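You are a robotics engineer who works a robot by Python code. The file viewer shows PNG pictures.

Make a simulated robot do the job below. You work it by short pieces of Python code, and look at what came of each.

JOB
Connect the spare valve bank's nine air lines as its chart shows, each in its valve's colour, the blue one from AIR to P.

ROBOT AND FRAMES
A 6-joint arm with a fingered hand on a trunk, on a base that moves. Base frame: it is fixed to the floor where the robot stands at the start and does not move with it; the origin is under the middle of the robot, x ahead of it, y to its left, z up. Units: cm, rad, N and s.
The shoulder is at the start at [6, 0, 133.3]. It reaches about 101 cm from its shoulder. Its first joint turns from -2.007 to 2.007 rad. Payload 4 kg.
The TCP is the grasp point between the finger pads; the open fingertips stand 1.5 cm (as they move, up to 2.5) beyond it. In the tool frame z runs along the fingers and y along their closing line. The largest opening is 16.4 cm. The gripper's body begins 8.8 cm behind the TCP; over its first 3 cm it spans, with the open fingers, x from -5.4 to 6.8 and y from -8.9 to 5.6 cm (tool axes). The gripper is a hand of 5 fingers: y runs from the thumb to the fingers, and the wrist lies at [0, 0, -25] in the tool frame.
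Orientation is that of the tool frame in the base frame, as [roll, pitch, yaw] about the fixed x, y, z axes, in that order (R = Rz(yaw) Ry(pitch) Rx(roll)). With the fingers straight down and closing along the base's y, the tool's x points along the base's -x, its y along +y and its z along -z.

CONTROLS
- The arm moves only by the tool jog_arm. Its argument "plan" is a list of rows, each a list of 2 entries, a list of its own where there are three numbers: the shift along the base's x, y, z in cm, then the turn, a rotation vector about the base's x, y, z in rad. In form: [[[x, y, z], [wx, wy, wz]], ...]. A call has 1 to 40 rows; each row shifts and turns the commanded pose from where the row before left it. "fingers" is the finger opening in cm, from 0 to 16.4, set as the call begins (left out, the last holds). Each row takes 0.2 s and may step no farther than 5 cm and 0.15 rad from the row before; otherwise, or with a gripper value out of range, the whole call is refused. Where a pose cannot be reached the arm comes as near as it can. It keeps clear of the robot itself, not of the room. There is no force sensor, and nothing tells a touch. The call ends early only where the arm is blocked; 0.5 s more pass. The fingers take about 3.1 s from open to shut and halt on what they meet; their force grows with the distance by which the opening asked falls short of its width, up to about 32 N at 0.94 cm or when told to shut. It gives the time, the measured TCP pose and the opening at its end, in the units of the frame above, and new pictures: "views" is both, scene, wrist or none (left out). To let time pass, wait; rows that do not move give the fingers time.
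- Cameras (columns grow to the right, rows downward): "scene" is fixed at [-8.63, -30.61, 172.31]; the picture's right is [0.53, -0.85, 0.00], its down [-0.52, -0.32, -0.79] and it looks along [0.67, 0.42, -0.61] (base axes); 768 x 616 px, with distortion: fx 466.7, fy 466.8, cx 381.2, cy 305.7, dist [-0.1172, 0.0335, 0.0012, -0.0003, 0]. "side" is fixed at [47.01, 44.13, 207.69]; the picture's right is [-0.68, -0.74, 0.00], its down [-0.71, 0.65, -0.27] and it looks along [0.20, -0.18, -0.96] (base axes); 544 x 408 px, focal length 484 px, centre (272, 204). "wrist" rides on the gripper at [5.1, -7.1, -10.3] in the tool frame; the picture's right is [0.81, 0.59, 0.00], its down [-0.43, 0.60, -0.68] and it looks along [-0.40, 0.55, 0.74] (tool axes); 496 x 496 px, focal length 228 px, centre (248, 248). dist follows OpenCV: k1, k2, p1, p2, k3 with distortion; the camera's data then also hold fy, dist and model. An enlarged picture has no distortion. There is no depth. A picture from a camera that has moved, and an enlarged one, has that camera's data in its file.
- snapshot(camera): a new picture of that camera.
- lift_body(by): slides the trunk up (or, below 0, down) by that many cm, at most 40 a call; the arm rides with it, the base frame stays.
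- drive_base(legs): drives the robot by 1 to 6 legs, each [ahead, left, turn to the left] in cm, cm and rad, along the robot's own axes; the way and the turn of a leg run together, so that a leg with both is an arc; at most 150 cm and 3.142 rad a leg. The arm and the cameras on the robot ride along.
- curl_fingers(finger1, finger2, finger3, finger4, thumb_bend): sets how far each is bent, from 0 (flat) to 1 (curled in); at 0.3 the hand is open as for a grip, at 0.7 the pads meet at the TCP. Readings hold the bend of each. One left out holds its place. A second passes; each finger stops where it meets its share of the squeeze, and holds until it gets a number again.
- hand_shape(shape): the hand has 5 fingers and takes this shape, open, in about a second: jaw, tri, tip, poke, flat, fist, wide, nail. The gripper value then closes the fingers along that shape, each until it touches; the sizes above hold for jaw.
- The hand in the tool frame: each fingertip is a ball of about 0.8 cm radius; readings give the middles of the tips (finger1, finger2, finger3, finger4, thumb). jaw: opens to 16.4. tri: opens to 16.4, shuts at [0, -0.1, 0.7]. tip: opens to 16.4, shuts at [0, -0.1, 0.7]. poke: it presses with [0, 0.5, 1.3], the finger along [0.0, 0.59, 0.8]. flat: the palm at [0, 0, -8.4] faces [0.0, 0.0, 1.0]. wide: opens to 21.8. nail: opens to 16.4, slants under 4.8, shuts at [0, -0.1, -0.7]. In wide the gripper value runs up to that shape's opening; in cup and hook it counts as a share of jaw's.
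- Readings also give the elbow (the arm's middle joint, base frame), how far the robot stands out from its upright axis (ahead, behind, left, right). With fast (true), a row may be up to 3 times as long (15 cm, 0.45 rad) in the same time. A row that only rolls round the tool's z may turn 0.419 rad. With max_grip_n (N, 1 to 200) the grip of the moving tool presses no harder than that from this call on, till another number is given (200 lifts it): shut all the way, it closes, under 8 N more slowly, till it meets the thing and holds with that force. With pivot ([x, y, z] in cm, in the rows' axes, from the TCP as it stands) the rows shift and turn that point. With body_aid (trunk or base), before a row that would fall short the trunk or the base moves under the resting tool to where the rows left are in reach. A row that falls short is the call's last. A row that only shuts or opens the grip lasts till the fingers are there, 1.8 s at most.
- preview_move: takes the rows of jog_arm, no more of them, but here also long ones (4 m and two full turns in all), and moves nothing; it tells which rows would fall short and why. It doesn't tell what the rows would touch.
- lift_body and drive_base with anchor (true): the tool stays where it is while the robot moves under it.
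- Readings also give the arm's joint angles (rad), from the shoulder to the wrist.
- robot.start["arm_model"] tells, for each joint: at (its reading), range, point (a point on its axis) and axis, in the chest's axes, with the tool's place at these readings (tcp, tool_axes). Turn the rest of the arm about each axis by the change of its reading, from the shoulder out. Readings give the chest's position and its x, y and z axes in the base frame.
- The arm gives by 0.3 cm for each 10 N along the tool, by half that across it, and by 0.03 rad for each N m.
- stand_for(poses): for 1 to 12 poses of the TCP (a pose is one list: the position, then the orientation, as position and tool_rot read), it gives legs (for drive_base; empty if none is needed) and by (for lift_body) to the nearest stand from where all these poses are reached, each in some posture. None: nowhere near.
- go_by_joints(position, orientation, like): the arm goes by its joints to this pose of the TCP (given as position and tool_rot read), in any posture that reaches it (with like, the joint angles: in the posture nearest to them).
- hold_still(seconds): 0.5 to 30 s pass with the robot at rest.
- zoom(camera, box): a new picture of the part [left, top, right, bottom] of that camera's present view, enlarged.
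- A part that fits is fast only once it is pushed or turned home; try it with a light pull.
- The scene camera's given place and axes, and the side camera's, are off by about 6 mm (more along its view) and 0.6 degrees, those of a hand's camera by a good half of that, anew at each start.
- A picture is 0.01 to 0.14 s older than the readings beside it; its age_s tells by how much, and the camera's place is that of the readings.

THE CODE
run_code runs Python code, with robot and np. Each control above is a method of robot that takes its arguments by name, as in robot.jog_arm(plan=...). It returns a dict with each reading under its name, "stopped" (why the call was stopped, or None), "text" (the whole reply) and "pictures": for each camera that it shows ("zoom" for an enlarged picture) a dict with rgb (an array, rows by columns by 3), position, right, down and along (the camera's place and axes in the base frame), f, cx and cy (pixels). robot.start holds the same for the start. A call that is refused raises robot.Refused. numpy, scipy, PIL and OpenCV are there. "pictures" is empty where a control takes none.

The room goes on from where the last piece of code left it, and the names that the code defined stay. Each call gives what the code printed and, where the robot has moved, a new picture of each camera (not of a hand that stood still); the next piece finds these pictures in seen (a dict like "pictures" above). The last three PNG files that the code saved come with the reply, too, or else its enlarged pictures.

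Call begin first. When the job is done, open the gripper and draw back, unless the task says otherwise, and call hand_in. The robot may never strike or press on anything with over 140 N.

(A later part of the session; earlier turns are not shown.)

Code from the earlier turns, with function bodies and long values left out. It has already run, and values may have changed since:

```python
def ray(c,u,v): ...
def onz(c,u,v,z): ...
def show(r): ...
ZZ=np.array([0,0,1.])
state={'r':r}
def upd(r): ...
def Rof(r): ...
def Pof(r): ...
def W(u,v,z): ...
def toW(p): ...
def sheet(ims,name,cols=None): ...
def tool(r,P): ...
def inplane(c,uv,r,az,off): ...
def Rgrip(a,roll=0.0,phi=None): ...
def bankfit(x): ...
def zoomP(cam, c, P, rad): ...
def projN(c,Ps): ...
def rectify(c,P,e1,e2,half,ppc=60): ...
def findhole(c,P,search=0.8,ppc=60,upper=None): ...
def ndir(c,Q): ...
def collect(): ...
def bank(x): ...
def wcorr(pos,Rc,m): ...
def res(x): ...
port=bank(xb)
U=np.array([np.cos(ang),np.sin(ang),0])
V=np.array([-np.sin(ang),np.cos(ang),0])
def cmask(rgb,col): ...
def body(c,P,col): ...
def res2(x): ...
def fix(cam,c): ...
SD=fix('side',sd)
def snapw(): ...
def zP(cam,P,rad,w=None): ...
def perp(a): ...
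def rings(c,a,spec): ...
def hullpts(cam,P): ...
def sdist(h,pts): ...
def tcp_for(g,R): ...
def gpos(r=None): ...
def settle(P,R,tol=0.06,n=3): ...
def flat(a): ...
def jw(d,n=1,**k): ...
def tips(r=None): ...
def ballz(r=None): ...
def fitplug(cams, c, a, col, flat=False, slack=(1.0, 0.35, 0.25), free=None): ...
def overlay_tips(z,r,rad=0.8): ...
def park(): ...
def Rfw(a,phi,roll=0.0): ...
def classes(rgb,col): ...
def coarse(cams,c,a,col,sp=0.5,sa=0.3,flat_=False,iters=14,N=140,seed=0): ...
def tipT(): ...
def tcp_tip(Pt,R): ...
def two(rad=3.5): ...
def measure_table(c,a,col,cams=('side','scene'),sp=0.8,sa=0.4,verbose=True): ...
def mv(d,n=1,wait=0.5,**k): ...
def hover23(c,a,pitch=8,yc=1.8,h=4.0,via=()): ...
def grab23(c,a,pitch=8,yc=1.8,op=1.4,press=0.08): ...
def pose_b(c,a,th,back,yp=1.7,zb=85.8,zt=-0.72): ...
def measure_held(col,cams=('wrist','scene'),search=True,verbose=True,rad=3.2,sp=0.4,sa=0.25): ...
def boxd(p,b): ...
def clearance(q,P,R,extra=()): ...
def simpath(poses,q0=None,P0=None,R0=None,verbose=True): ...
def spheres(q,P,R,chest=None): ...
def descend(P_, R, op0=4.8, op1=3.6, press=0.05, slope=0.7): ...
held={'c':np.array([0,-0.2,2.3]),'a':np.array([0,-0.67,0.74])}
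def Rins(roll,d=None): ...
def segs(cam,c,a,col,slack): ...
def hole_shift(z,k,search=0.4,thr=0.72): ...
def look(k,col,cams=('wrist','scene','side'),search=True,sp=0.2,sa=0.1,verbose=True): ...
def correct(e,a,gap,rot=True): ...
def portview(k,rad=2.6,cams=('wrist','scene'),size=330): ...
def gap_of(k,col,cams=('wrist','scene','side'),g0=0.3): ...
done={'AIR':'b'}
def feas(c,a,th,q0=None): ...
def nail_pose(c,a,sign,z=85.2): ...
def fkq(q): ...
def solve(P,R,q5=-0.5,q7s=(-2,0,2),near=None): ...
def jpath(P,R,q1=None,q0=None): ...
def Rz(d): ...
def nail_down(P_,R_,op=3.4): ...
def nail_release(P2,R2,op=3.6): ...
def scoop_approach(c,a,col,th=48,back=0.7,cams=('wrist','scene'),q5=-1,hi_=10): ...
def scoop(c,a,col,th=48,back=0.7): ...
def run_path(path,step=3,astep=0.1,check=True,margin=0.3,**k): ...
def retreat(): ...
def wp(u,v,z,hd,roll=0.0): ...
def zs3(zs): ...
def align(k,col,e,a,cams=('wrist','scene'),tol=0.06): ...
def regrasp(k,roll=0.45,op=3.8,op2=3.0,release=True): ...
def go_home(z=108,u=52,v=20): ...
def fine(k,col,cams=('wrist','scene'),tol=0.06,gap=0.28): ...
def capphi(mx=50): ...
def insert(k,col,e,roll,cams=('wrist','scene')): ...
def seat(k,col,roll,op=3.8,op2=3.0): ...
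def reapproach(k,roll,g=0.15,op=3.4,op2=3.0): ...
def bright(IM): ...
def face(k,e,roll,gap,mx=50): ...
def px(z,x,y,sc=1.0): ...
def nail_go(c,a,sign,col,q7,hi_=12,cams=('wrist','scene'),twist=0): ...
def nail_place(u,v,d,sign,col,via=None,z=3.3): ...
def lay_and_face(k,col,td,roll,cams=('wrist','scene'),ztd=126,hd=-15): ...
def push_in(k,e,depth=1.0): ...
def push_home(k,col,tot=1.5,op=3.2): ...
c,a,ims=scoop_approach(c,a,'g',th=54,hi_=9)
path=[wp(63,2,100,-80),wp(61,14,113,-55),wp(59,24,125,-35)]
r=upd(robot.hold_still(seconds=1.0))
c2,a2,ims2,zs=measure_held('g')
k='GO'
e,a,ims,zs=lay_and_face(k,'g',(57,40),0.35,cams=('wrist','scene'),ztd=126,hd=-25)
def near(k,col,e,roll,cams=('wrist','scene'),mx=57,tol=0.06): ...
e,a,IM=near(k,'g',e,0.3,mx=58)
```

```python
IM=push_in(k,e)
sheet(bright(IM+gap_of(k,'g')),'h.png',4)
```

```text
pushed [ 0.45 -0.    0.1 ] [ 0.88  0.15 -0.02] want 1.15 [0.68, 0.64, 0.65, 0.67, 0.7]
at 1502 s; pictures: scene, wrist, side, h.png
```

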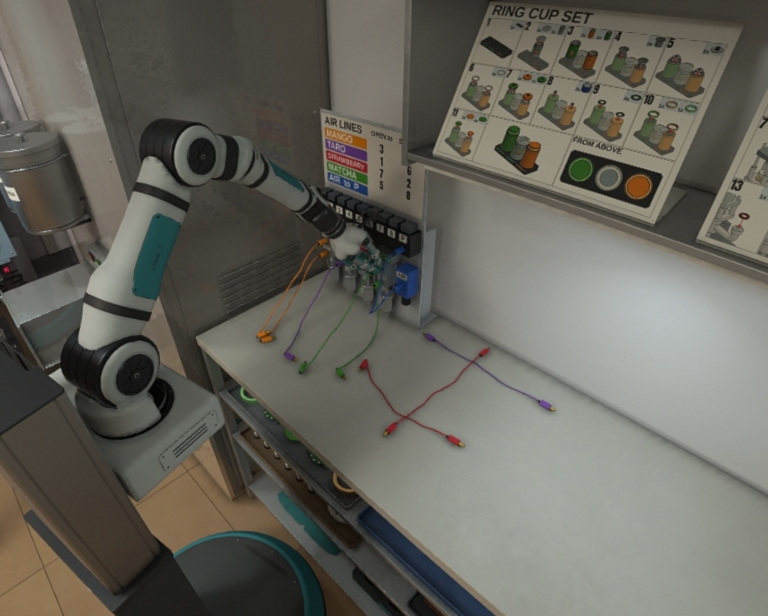

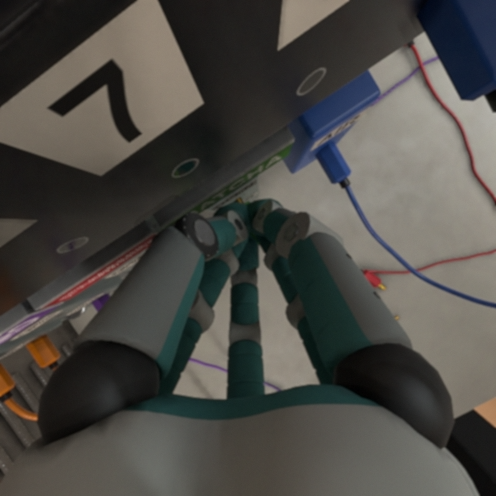

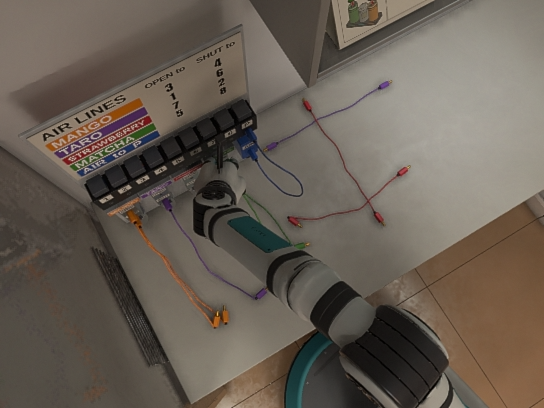

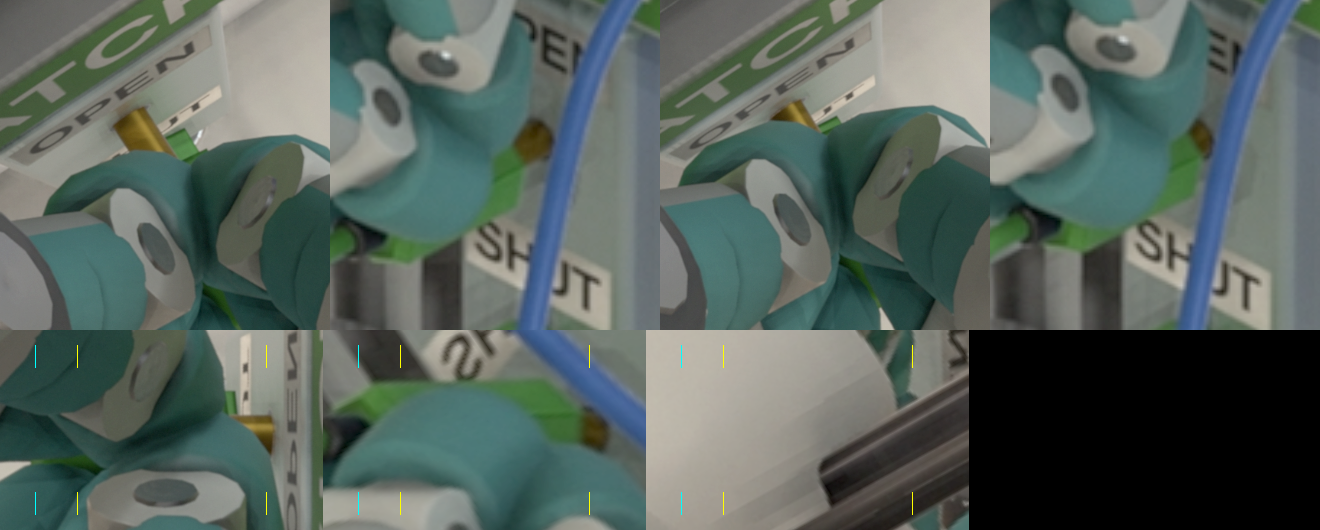

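```python
def regrasp(k,roll=0.45,op=3.8,op2=3.0,release=True,g=0.45):
    if release: r=mv(-0.2*U,1); r=mv(-0.25*U,2,fingers=2.0); r=mv(-0.6*U,2,fingers=op)
    Rr=Rgrip(U,roll,np.radians(25)); Pc=port[k]-(g+1.35+0.35)*U-Rr@np.array([0,0,0.7])
    r=run_path([(Pc-0.9*U,Rr)],step=0.4,astep=0.03,margin=-1); r=settle(Pc-0.9*U,Rr,n=1)
    r=mv(Pc-Pof(r),3,fingers=op2); r=settle(Pc,Rr,tol=0.12,n=2)
    state['Pc']=Pc; state['Rr']=Rr; print('regrasp err',toW(Pof(r)-Pc),r['joint angles']); return r
r=regrasp(k,roll=0.35,g=0.6)
sheet(bright(gap_of(k,'g')),'h.png',3)
```

```text
regrasp err [-0.06  0.02 -0.02] [-0.044, 0.641, 0.0, 2.007, -2.559, 0.728, -0.672]
at 1516 s; pictures: scene, wrist, side, h.png
```

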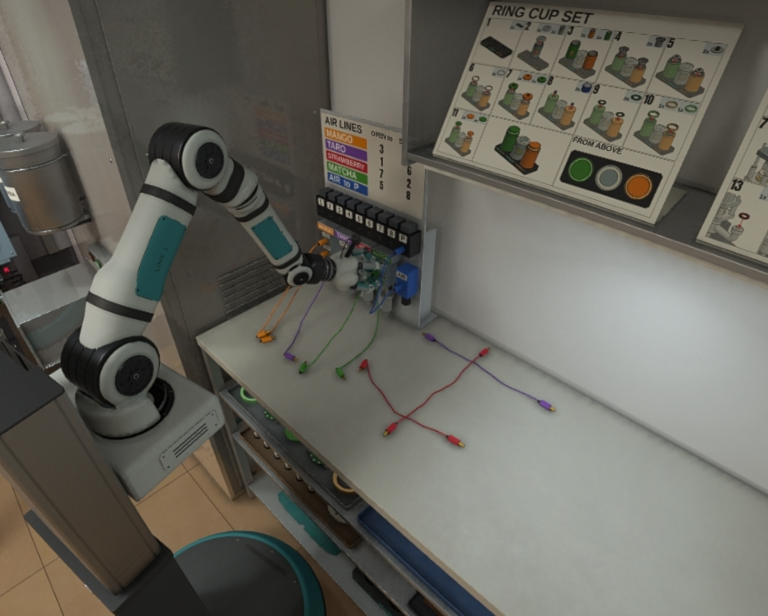

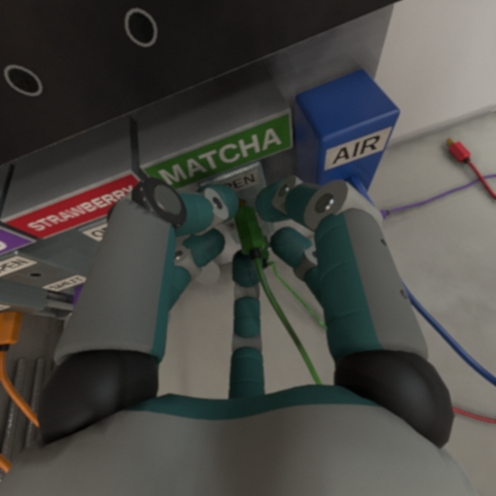

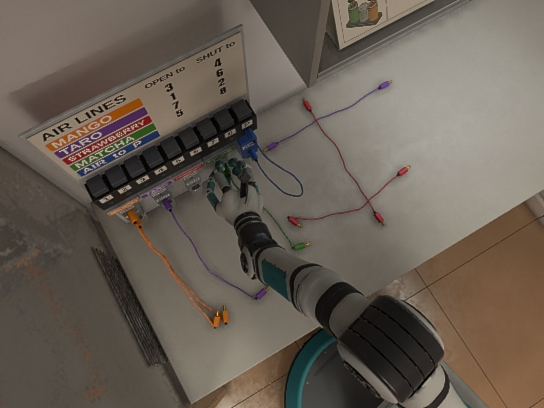

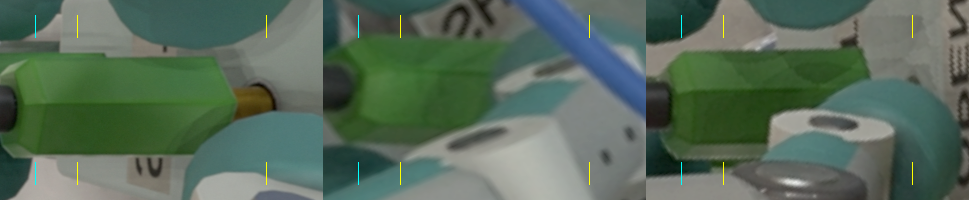

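```python
r=mv(-0.3*U,1); state['Pc']=state['Pc']-0.3*U
IM=push_home(k,'g',tot=2.1)
r=retreat(); IM+=gap_of(k,'g')
sheet(bright(IM),'h.png',3)
```

```text
grip 1.04 [0.69, 0.67, 0.67, 0.7, 0.68] [-0.05  0.16  0.2 ]
[ 0.28 -0.07  0.  ] [ 0.28 -0.06 -0.07] [ 0.36 -0.04  0.04] [ 0.52 -0.02  0.  ] [ 0.88 -0.07  0.04] [ 0.91 -0.07  0.05] [ 1.12 -0.04  0.17]
relaxed [ 0.9  -0.09  0.08]
at 1535 s; pictures: scene, wrist, side, h.png
```

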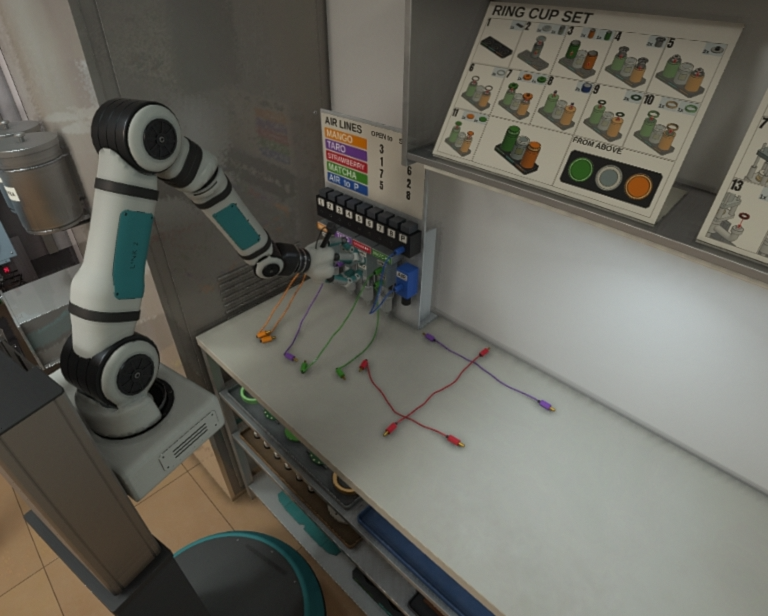

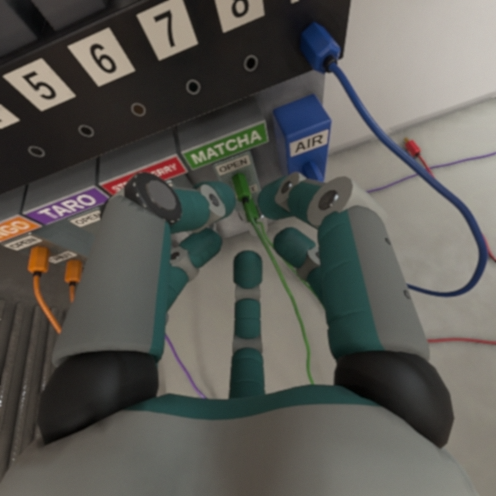

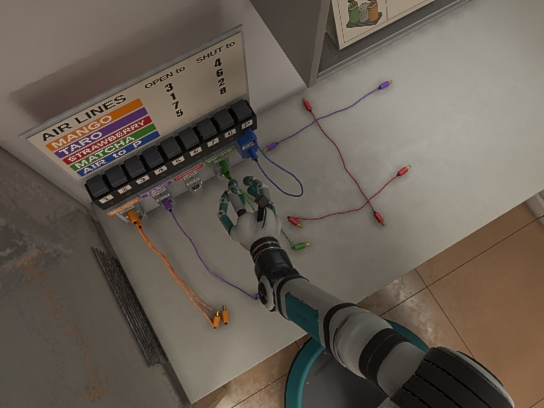

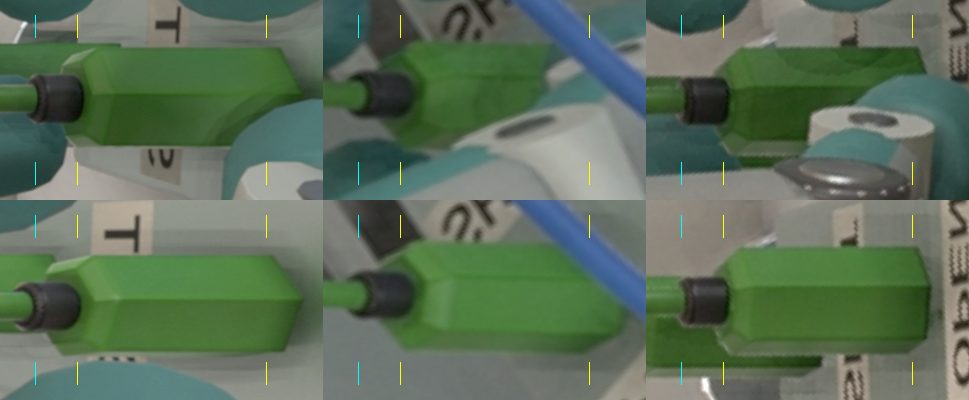

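```python
done['GO']='g'; state['occ']=''
r=go_home(u=46,v=22,z=112)
state['pinh']=36; state['pins']=0.45
p0=toW(onz(SD,300,246,85.72)); print(p0)
c,a,ims=measure_table(W(*p0),-0.4*U-V,'g',cams=('scene',),sp=0.8,sa=0.3)
for th in (48,54):
    P_,Rb=pose_b(c,a,th,0.7,zb=85.9,zt=0.7); print(th,solve(P_,Rb,q5=-1),solve(P_+8*ZZ,Rb,q5=-1),feas(c,a,th))
sheet(ims+[zP('scene',W(56,42,90),20)['rgb']],'h.png')
```

```text
[52.75 35.53 85.72]
plug [52.72 35.67 85.72] [-0.24 -0.97 -0.02] [(151, 40)] score 5.0
48 [-0.13  1.    0.    1.62 -0.73  1.19 -0.46] [-0.13  0.82  0.    1.7  -0.71  1.27 -0.53] ((np.float64(0.3069236404043336), 139, array([-0.13,  1.44,  0.  ,  1.29, -0.76,  1.11, -0.38])), array([ 57.21,  53.78, 104.36]))
54 [-0.16  1.06  0.    1.56 -0.76  1.29 -0.44] [-0.16  0.88  0.    1.64 -0.74  1.36 -0.5 ] ((np.float64(0.17996188615353081), 139, array([-0.16,  1.51,  0.  ,  1.19, -0.78,  1.23, -0.38])), array([ 57.65,  55.56, 102.38]))
at 1541 s; pictures: scene, wrist, side, h.png
```

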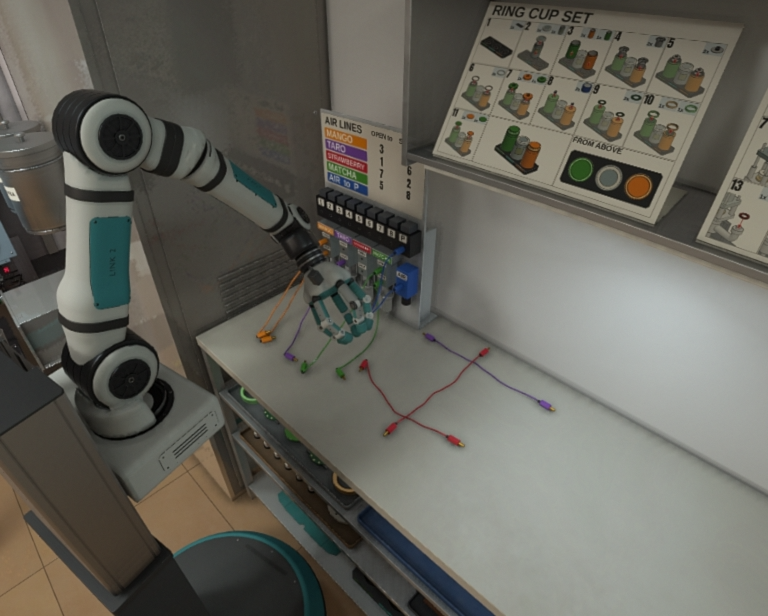

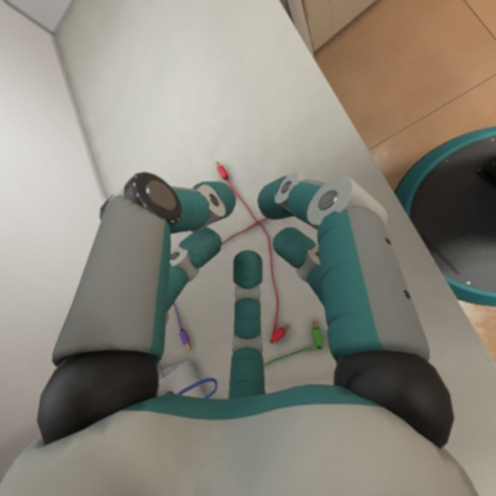

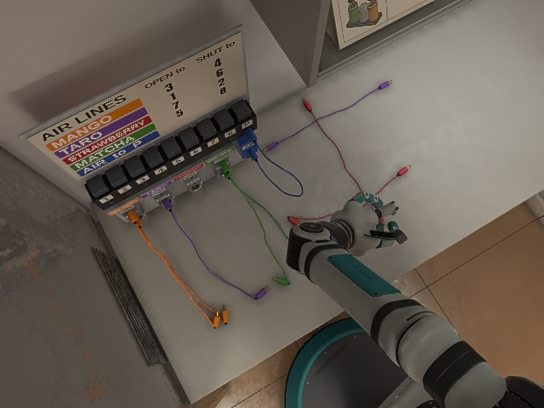

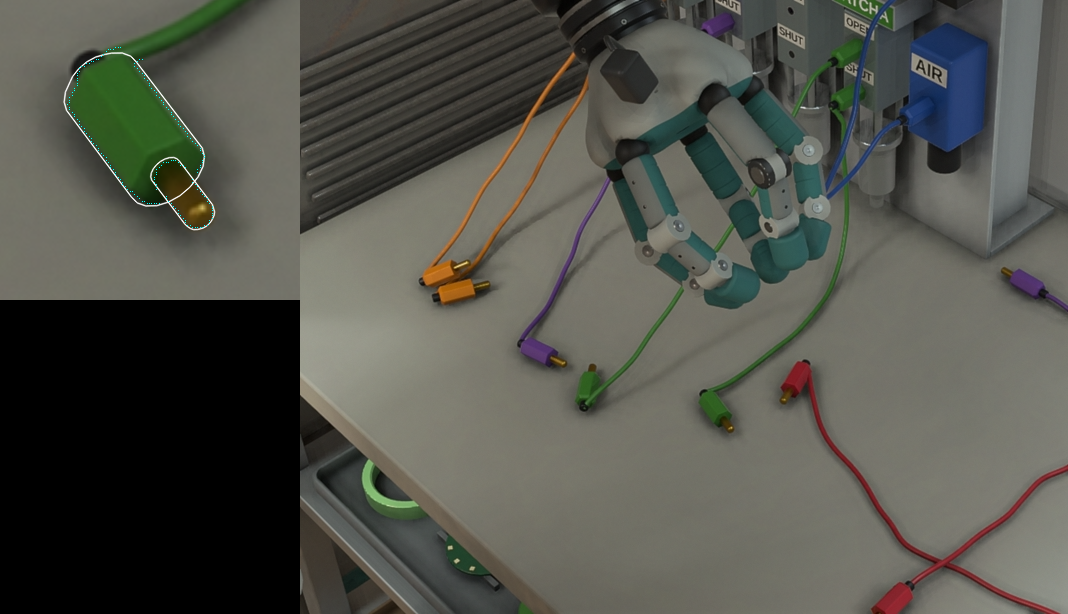

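```python
c,a,ims=scoop_approach(c,a,'g',th=50,hi_=9)
c2,a2,ims2,zs=scoop(c,a,'g',th=50)
sheet(ims+ims2+two(),'h.png',4)
```

```text
plug [52.77 35.73 85.68] [-0.25 -0.97 -0.01] [(215, 109), (157, 41)] score 9.3
down [-0.01 -0.05  0.24] [3.05 0.91 1.   3.04 4.49]
w 1.91 [0.72, 0.68, 0.68, 0.71, 0.65]
w 0.03 [0.7, 0.68, 0.69, 0.7, 0.7]
held c [ 1.04 -1.41  2.29] phi 117.5 yaw 21.2 [(187, 67), (0, 0)] score -0.5 | tip W [49.91 33.34 92.49] [-0.4  -0.11  0.91]
at 1559 s; pictures: scene, wrist, side, h.png
```

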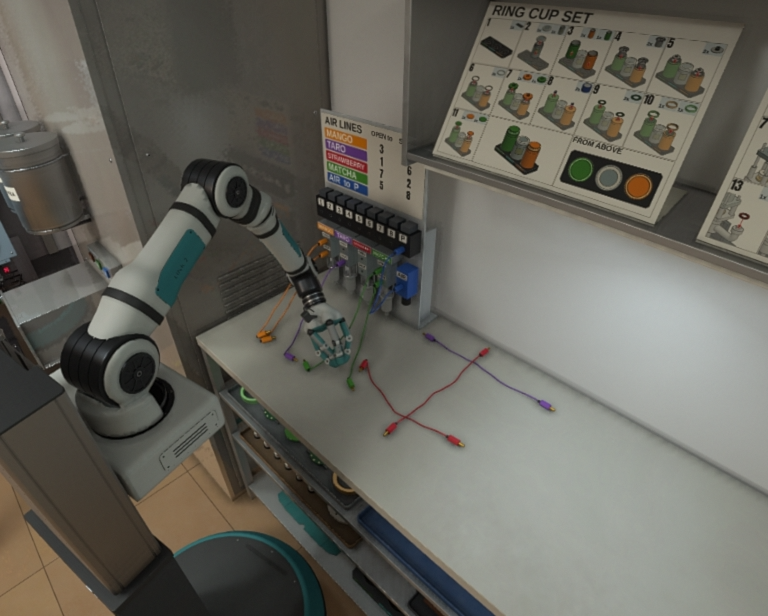

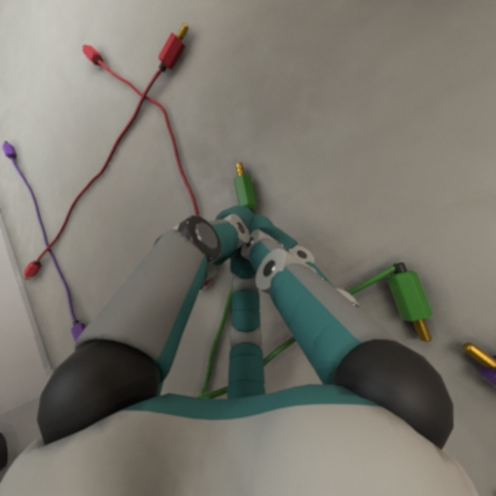

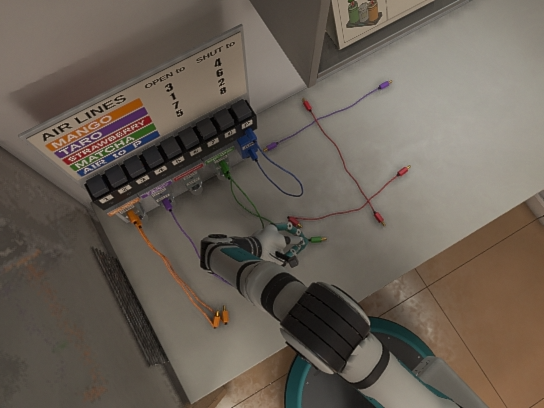

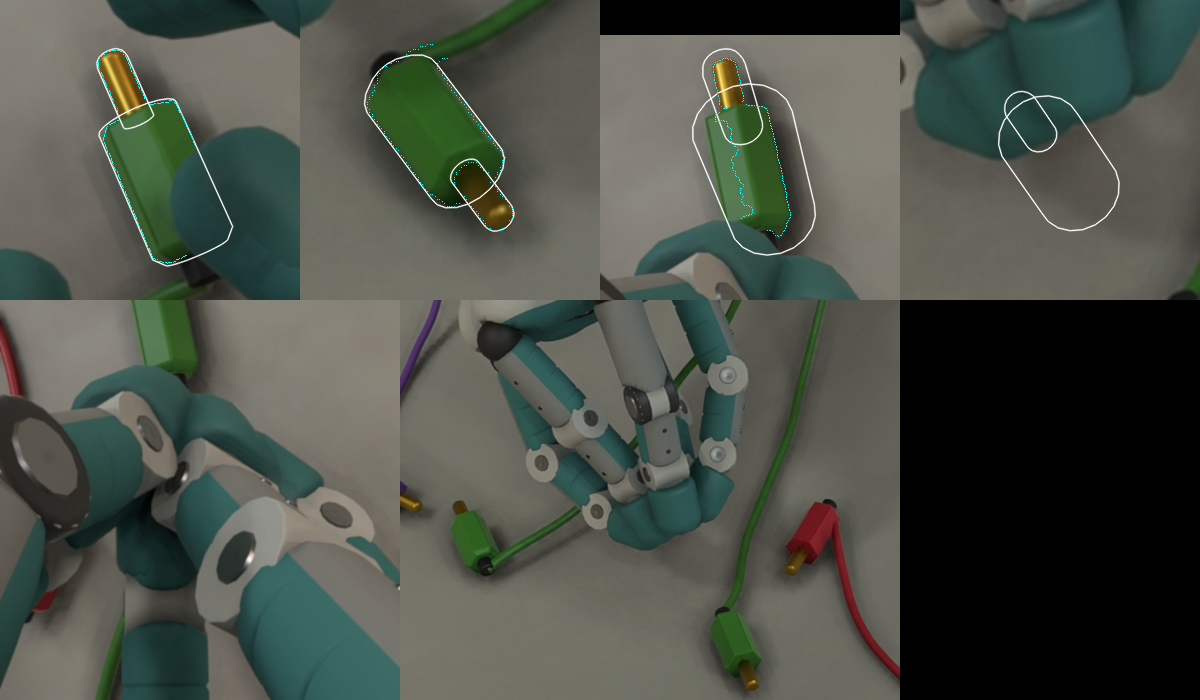

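```python
r=mv([0,0,5],3,fingers=4.8)
p0=toW(onz(SD,318,239,85.72)); print(p0)
c,a,ims=measure_table(W(*p0),-0.35*U-V,'g',cams=('scene',),sp=0.8,sa=0.3)
c,a,ims=scoop_approach(c,a,'g',th=48,hi_=7)
c2,a2,ims2,zs=scoop(c,a,'g',th=48)
sheet(ims+ims2+two(),'h.png',4)
```

```text
[51.98 30.59 85.72]
plug [52.09 31.07 85.72] [-0.44 -0.9  -0.01] [(162, 44)] score 5.0
plug [52.18 31.05 85.72] [-0.44 -0.9  -0.01] [(205, 114), (175, 44)] score 8.2
down [-0.02  0.08  0.32] [3.13 0.91 1.02 3.11 4.48]
w 2.13 [0.71, 0.68, 0.68, 0.71, 0.65]
w 2.13 [0.71, 0.68, 0.68, 0.71, 0.65]
held c [-0.1   0.45  1.54] phi 50.0 yaw -2.1 [(0, 61), (91, 37)] score 2.3 | tip W [51.06 27.95 89.24] [-0.41 -0.9   0.14]
at 1578 s; pictures: scene, wrist, side, h.png
```

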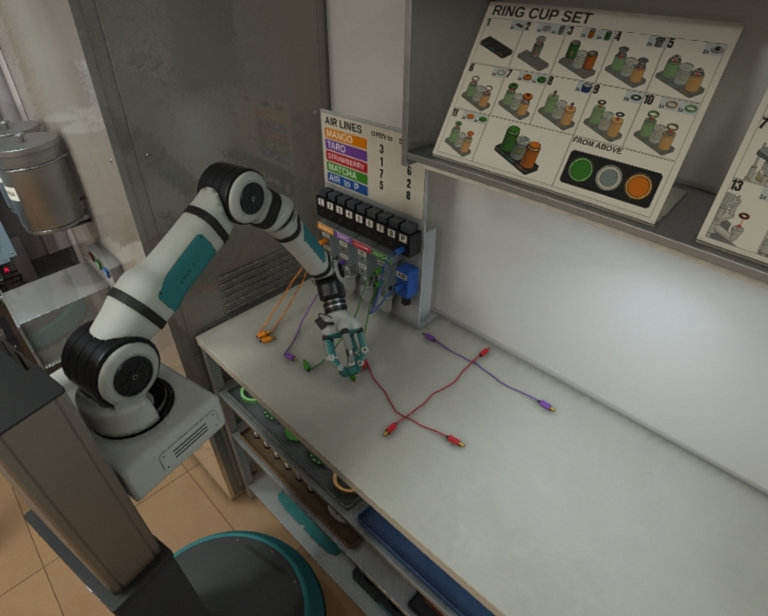

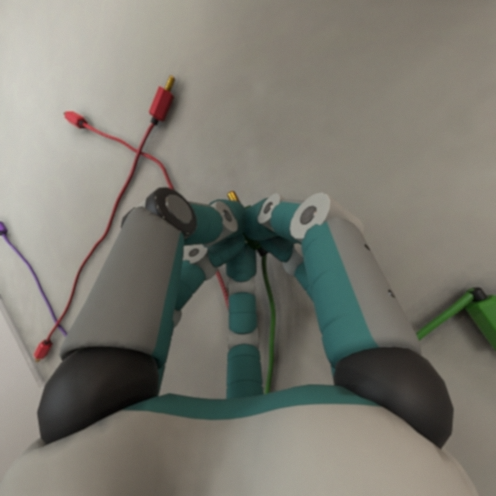

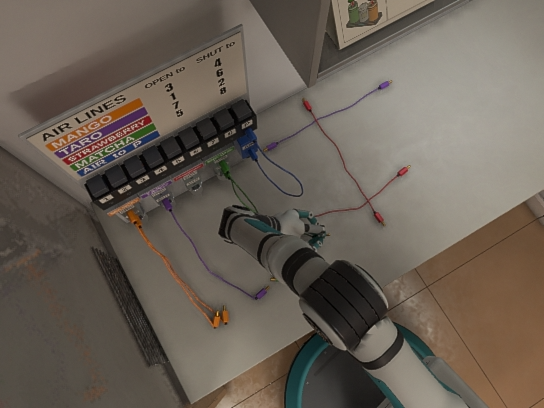

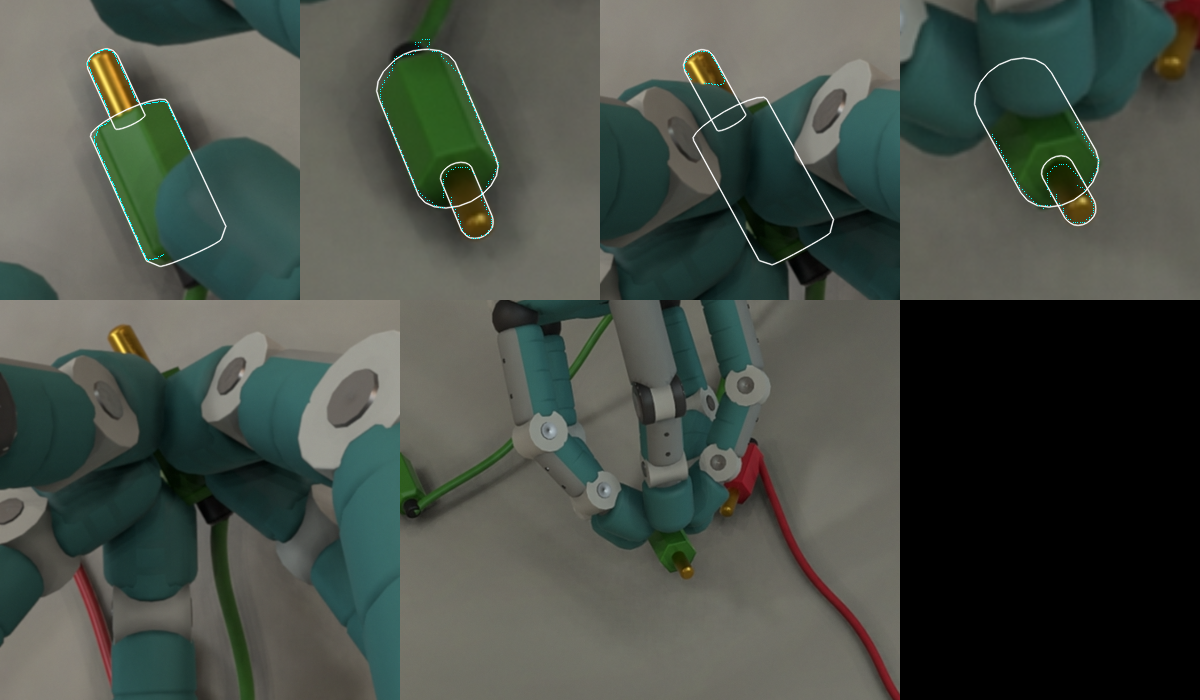

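```python
show(state['r']); print(state['r']['shape'])
def carry2(k,col,roll,via,cams=('wrist','scene')):
    R1=Rins(roll)
    path=via+[(tcp_tip(port[k]-8*U+0.5*ZZ,R1),R1),(tcp_tip(port[k]-3.2*U,R1),R1)]
    simpath(path)
    r=run_path(path,step=1.5,astep=0.04); r=upd(robot.hold_still(seconds=0.7))
    state['pinh']=32; state['pins']=0.5; state['fixdir']=False
    e,a,ims,zs=look(k,col,cams=cams,search=False); e,a,ims,zs=look(k,col,cams=cams,search=False)
    return e,a,ims,zs
k='8'
e,a,ims,zs=carry2(k,'g',0.45,[wp(55,31,98,-95),wp(59,35,108,-60,0.2),wp(63,39,114,-25,0.4)])
sheet(bright(ims+zs3(zs)),'h.png',4)
```

```text
t 1575.1 pos [57.92, 19.32, 90.23] rot [-2.306, -0.003, 2.468] w 2.13 stop None
  bend [0.71, 0.68, 0.68, 0.71, 0.65] tips [[0.99, -0.43, 0.17], [1.08, 0.91, 0.38], [-1.15, 0.97, 0.4], [-0.77, -0.23, 0.15], [0.12, -1.34, 0.31]]
  q [-0.009, 0.958, 0.0, 1.599, -0.648, 1.264, -0.469]
jaw
  q [-0.07  0.67  0.    1.76 -0.7   1.15 -0.73] worst 0.00 maxstep 0.06 min|q6| 1.15 clear 5.8 tip2-table
  q [-0.17  0.44  0.    1.84 -0.82  1.14 -1.29] worst 0.00 maxstep 0.07 min|q6| 1.14 clear 5.8 tip2-table
  q [-0.22  0.28  0.    1.95 -1.01  0.98 -1.77] worst 0.00 maxstep 0.07 min|q6| 0.98 clear 5.8 tip2-table
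  q [-0.11  0.25  0.    2.03 -1.23  0.62 -1.98] worst 0.00 maxstep 0.07 min|q6| 0.62 clear 5.8 tip2-table
  q [-0.08  0.36  0.    1.88 -1.19  0.61 -2.05] worst 0.00 maxstep 0.08 min|q6| 0.61 clear 5.1 tip4-bank
tip-hole [-3.17  0.06  0.39] dir deg v -3.0 z 9.8 [(0, 47), (29, 43)] sc 0.0 wr0.04 sc0.01  offs 0.02 | c_t [-0.37  0.42  1.7 ]
tip-hole [-3.18  0.06  0.4 ] dir deg v -3.0 z 10.1 [(0, 47), (28, 42)] sc 0.0 wr0.04 sc0.01  offs 0.02 | c_t [-0.37  0.42  1.7 ]
at 1595 s; pictures: scene, wrist, side, h.png
```

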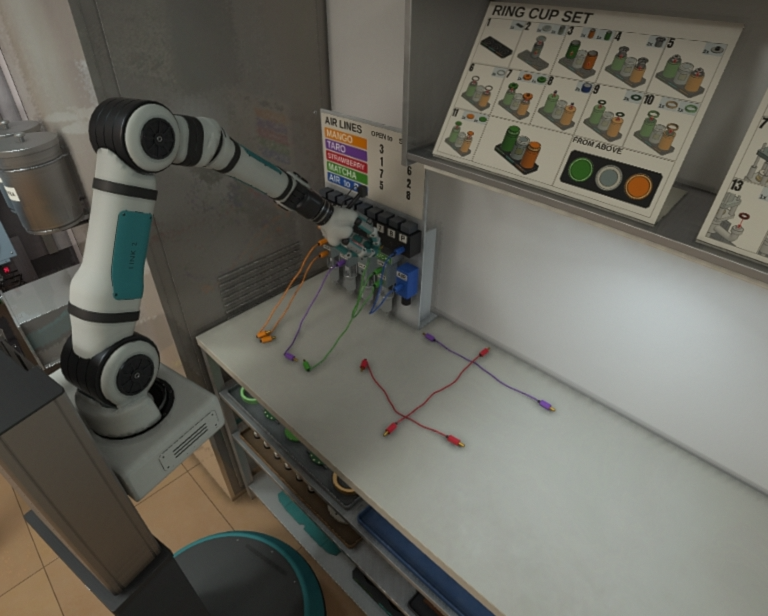

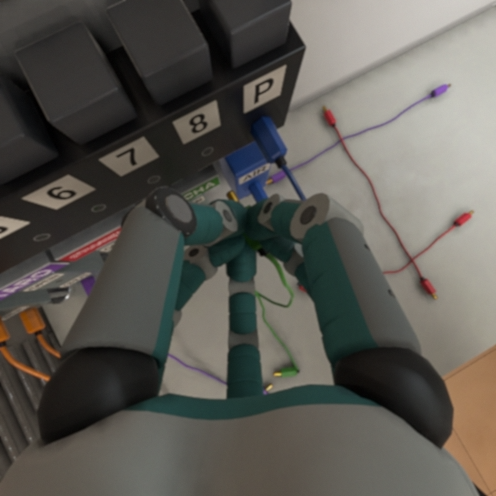

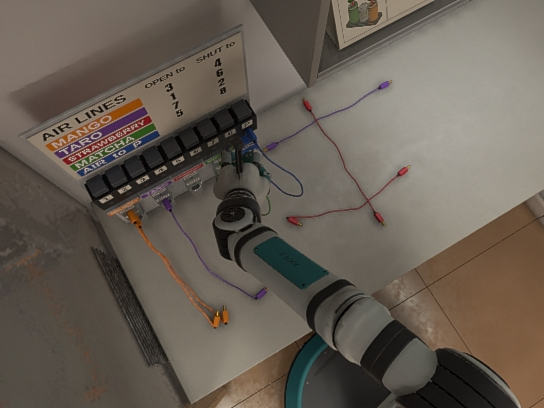

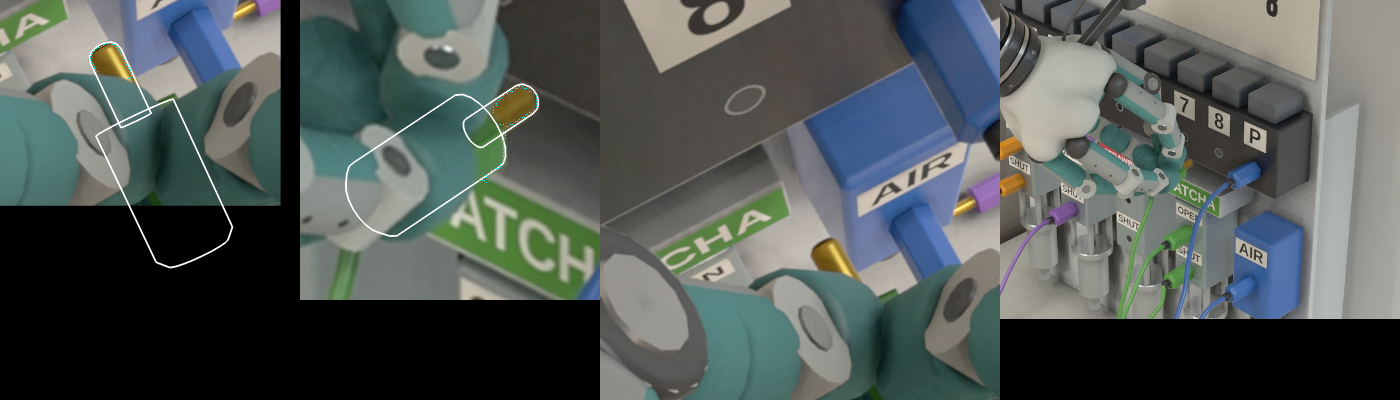

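```python
w=snapw(); r=state['r']; R=Rof(r); P=Pof(r); A_=held['a']; tip=(held['c']+2.75*A_)@A_
print('tip along a',tip,A_)
for nm,(x,y) in [('mid joint',(160,193)),('mid joint2',(150,203)),('distal',(205,204)),('distal2',(222,200)),('f1',(272,195)),('f1 mid',(320,194))]:
    o,d=ray(w,x,y); o=R.T@(o-P); d=R.T@d/np.linalg.norm(d)
    # depth where the ray meets the finger's own plane
    n=np.array([1,0,0]) if nm[0]!='f' else np.array([0.309,0.951,0])
    t=-(o@n)/(d@n); Q=o+t*d
    print(nm,'t %.1f'%t,Q,'behind tip %.2f'%(tip-Q@A_))
z1=zP('scene',P+R@np.array([0,-2,-1]),5); sheet(bright([z1['rgb'],w['rgb']]),'h.png')
```

```text
tip along a 3.256921869842798 [ 0.09 -0.85  0.53]
mid joint t 9.1 [ 0.   -5.56 -2.56] behind tip -0.09
mid joint2 t 8.4 [ 0.   -5.68 -3.4 ] behind tip 0.25
distal t 11.1 [ 0.   -3.57 -0.71] behind tip 0.61
distal2 t 12.9 [ 0.   -2.56  1.03] behind tip 0.55
f1 t 13.8 [ 2.17 -0.71  1.96] behind tip 1.44
f1 mid t 10.0 [ 4.64 -1.51 -1.65] behind tip 2.45
at 1597 s; pictures: h.png
```

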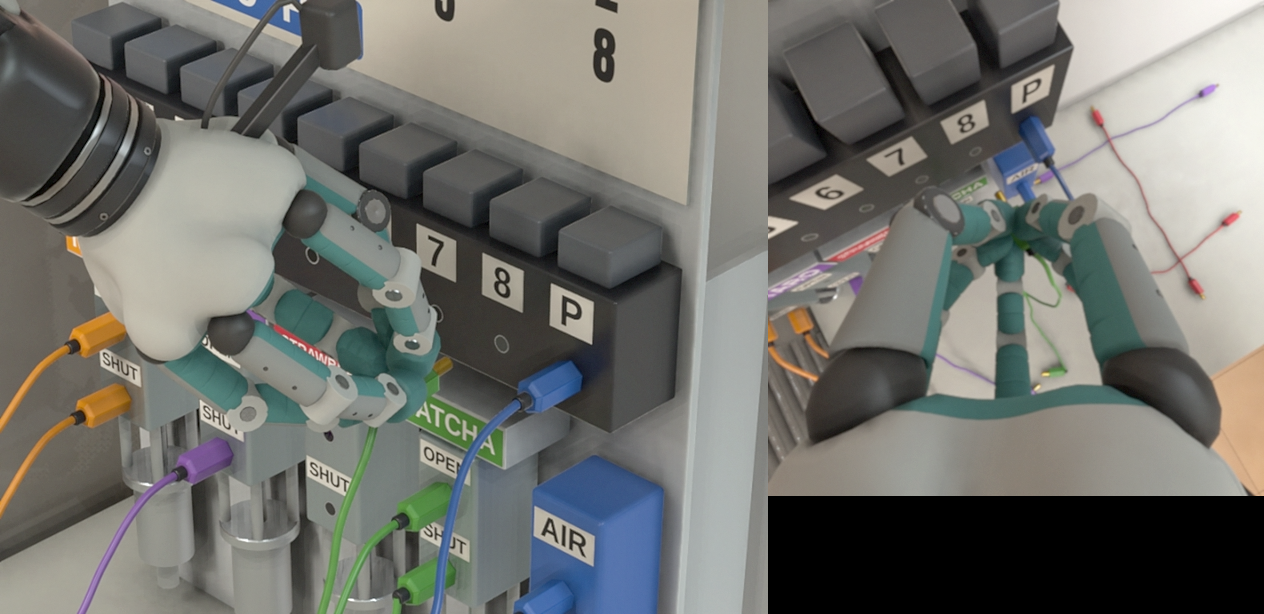

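```python
def near(k,col,e,roll,cams=('wrist','scene'),mx=57,tol=0.06,redo=3.5):
    state['fixdir']=False
    face(k,e,roll,1.1,mx); e,a,ims,zs=look(k,col,cams=cams,search=False); IM=ims
    if np.degrees(np.arccos(a@U))>redo:
        face(k,e,roll,0.9,mx); e,a,ims,zs=look(k,col,cams=cams,search=False); IM=ims
    state['fixdir']=True
    mv(W(-0.3-e[0],-e[1],-e[2]),2); e,a,ims,zs=look(k,col,cams=cams,search=False)
    for i in range(4):
        if np.linalg.norm(e[1:])<tol and e[0]>-0.4: break
        mv(W(-0.22-e[0],-e[1],-e[2]),1); e,a,ims,zs=look(k,col,cams=cams,search=False)
    state['fixdir']=False
    r=state['r']; print('pitch %.1f'%np.degrees(np.arccos(Rof(r)[:,2]@U)), 'cam',toW(Pof(r)+Rof(r)@np.array([5.6,-7.8,-11.3])),r['joint angles'])
    return e,a,IM+ims
e,a,IM=near(k,'g',e,0.25,mx=54,redo=9)
sheet(bright(IM+[zP('scene',port[k]-2*U+3*ZZ,5)['rgb']]),'h.png',4)
```

```text
tip-hole [-1.14 -0.11  0.2 ] dir deg v 4.8 z 8.5 [(2, 45), (0, 0)] sc 0.0  offs 0.00 | c_t [-0.32  0.49  1.7 ]
tip-hole [-1.09 -0.01  0.03] dir deg v 1.1 z 10.3 [(5, 44), (0, 0)] sc 0.0  offs 0.00 | c_t [-0.4   0.56  1.74]
tip-hole [ 0.    0.27 -1.69] dir deg v 1.2 z 10.3 [(1, 48), (70, 0)] sc 0.0  offs 0.02 | c_t [-0.99  1.14  3.19]
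tip-hole [-0.23 -0.02 -0.01] dir deg v 1.2 z 10.3 [(1, 52), (37, 0)] sc 0.0 sc0.01  offs 0.04 | c_t [-0.99  1.23  3.23]
pitch 54.2 cam [ 72.37  37.55 130.37] [0.051, 0.372, 0.0, 1.737, -0.571, 0.496, -2.662]
at 1614 s; pictures: scene, wrist, side, h.png
```

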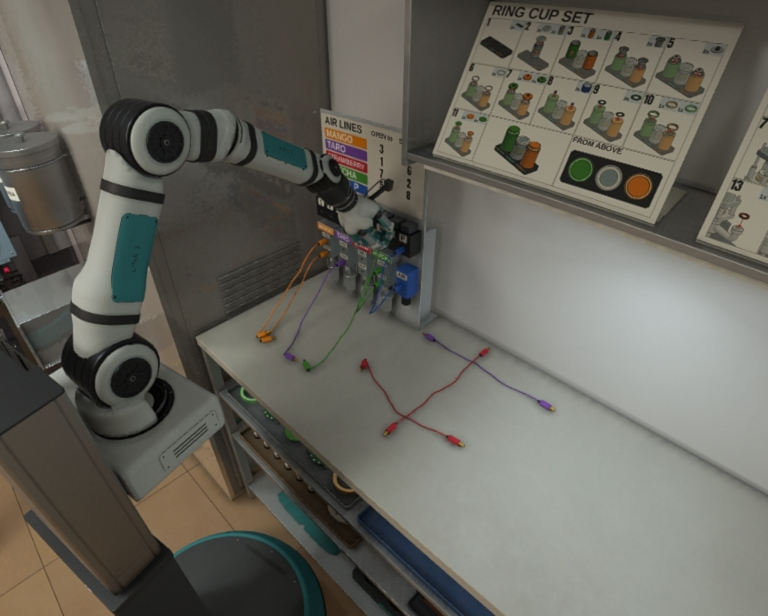

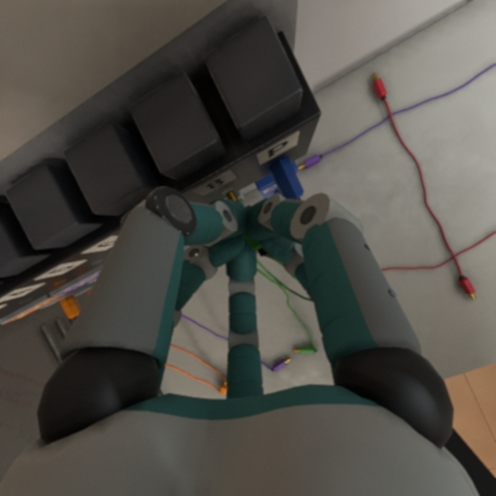

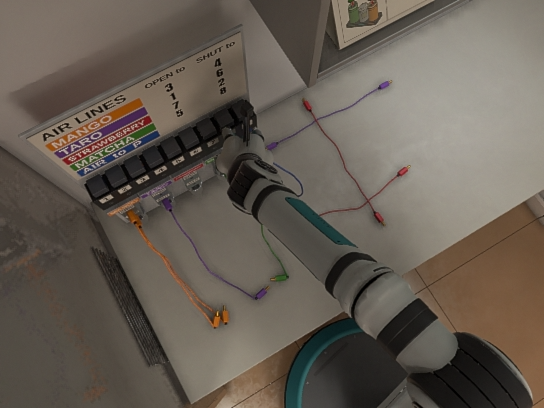

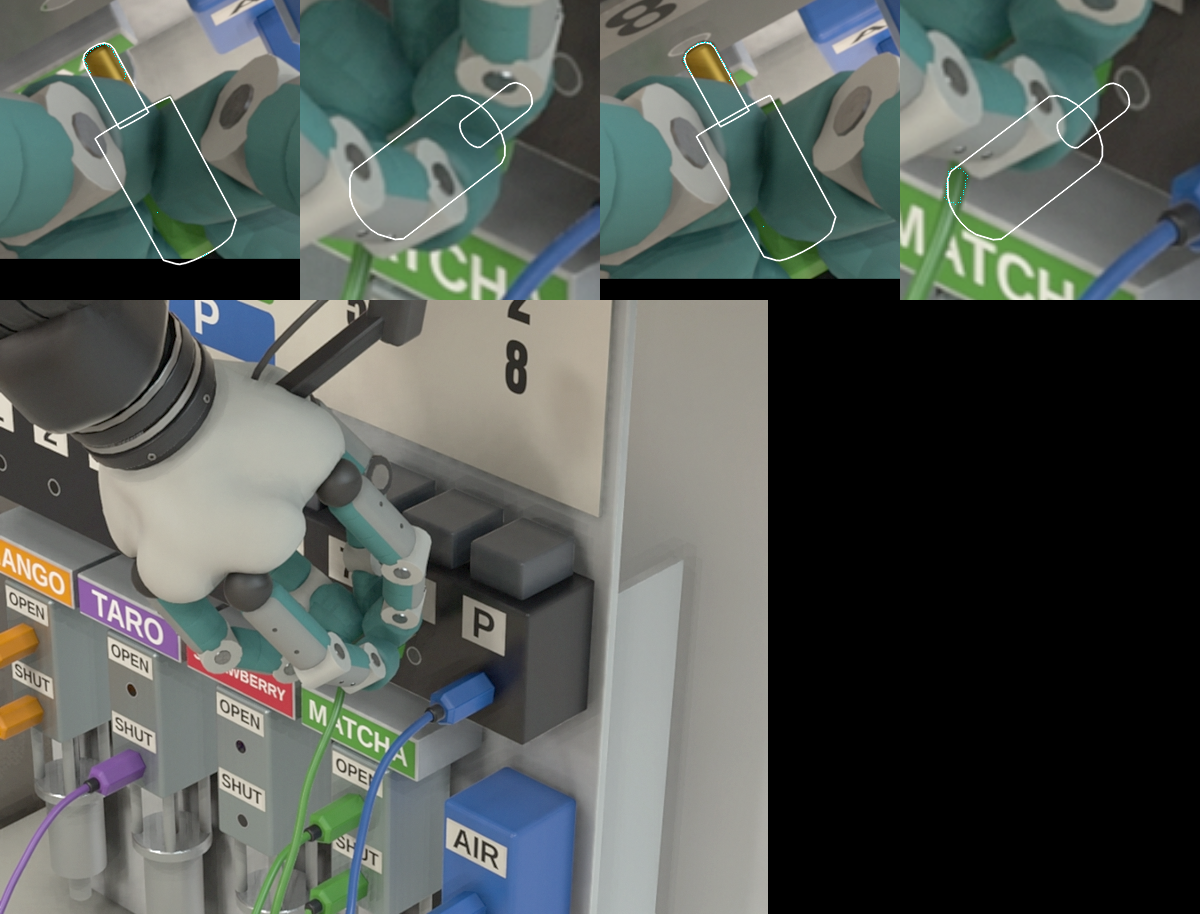

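```python
r=mv(-4*U,3)
held['c']=np.array([-0.37,0.42,1.7]); held['a']=np.array([0.05,-0.866,0.5])
def lay_pose(u,v,d,th=45):
    R=Rgrip(flat(d),0,np.radians(90-th)); return np.r_[W(u,v,0)[:2],85.95]-R@np.array([0,0.45,1.7])+np.array([0,0,0.1]),R
PL,RL=lay_pose(50.5,31,-V+0.15*U)
path=[wp(63,39,114,-25,0.4),wp(57,37,106,-60,0.2),(PL+7*ZZ+2*V,RL),(PL+1.5*ZZ,RL)]
simpath(path)
r=run_path(path,step=1.5,astep=0.05); r=upd(robot.hold_still(seconds=0.5))
print(ballz())
r=mv([0,0,-(min(ballz())-1.25)],2); print(ballz())
r=mv([0,0,0.3],1,fingers=2.8); r=mv([0,0,0.9],2,fingers=4.8); r=mv([0,0,5],3)
state['pinh']=36; state['pins']=0.45
c,a,ims=measure_table(W(50.5,31,0),-V+0.15*U,'g',cams=('wrist','scene'),sp=0.7,sa=0.3)
sheet(bright(ims+[zP('scene',W(53,36,88),10)['rgb']]),'h.png')
```

```text
q [-0.14  0.28  0.    1.85 -0.74  0.98 -2.08] worst 0.00 maxstep 0.12 min|q6| 0.54 clear 7.4 tip4-bank
  q [-0.14  0.37  0.    1.92 -0.66  1.   -1.43] worst 0.00 maxstep 0.12 min|q6| 0.54 clear 7.4 tip4-bank
  q [-0.15  0.66  0.    2.04 -1.01  0.96 -0.53] worst 0.00 maxstep 0.13 min|q6| 0.54 clear 7.4 tip4-bank
  q [-0.11  0.79  0.    2.02 -1.11  0.89 -0.43] worst 0.00 maxstep 0.13 min|q6| 0.54 clear 2.9 tip1-table
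[4.32 3.23 3.27 4.2  4.87]
[2.4  1.32 1.18 2.33 2.84]
plug [50.48 32.4  85.75] [-0.19 -0.98 -0.01] [(212, 136), (160, 43)] score 8.7
at 1634 s; pictures: scene, wrist, side, h.png
```

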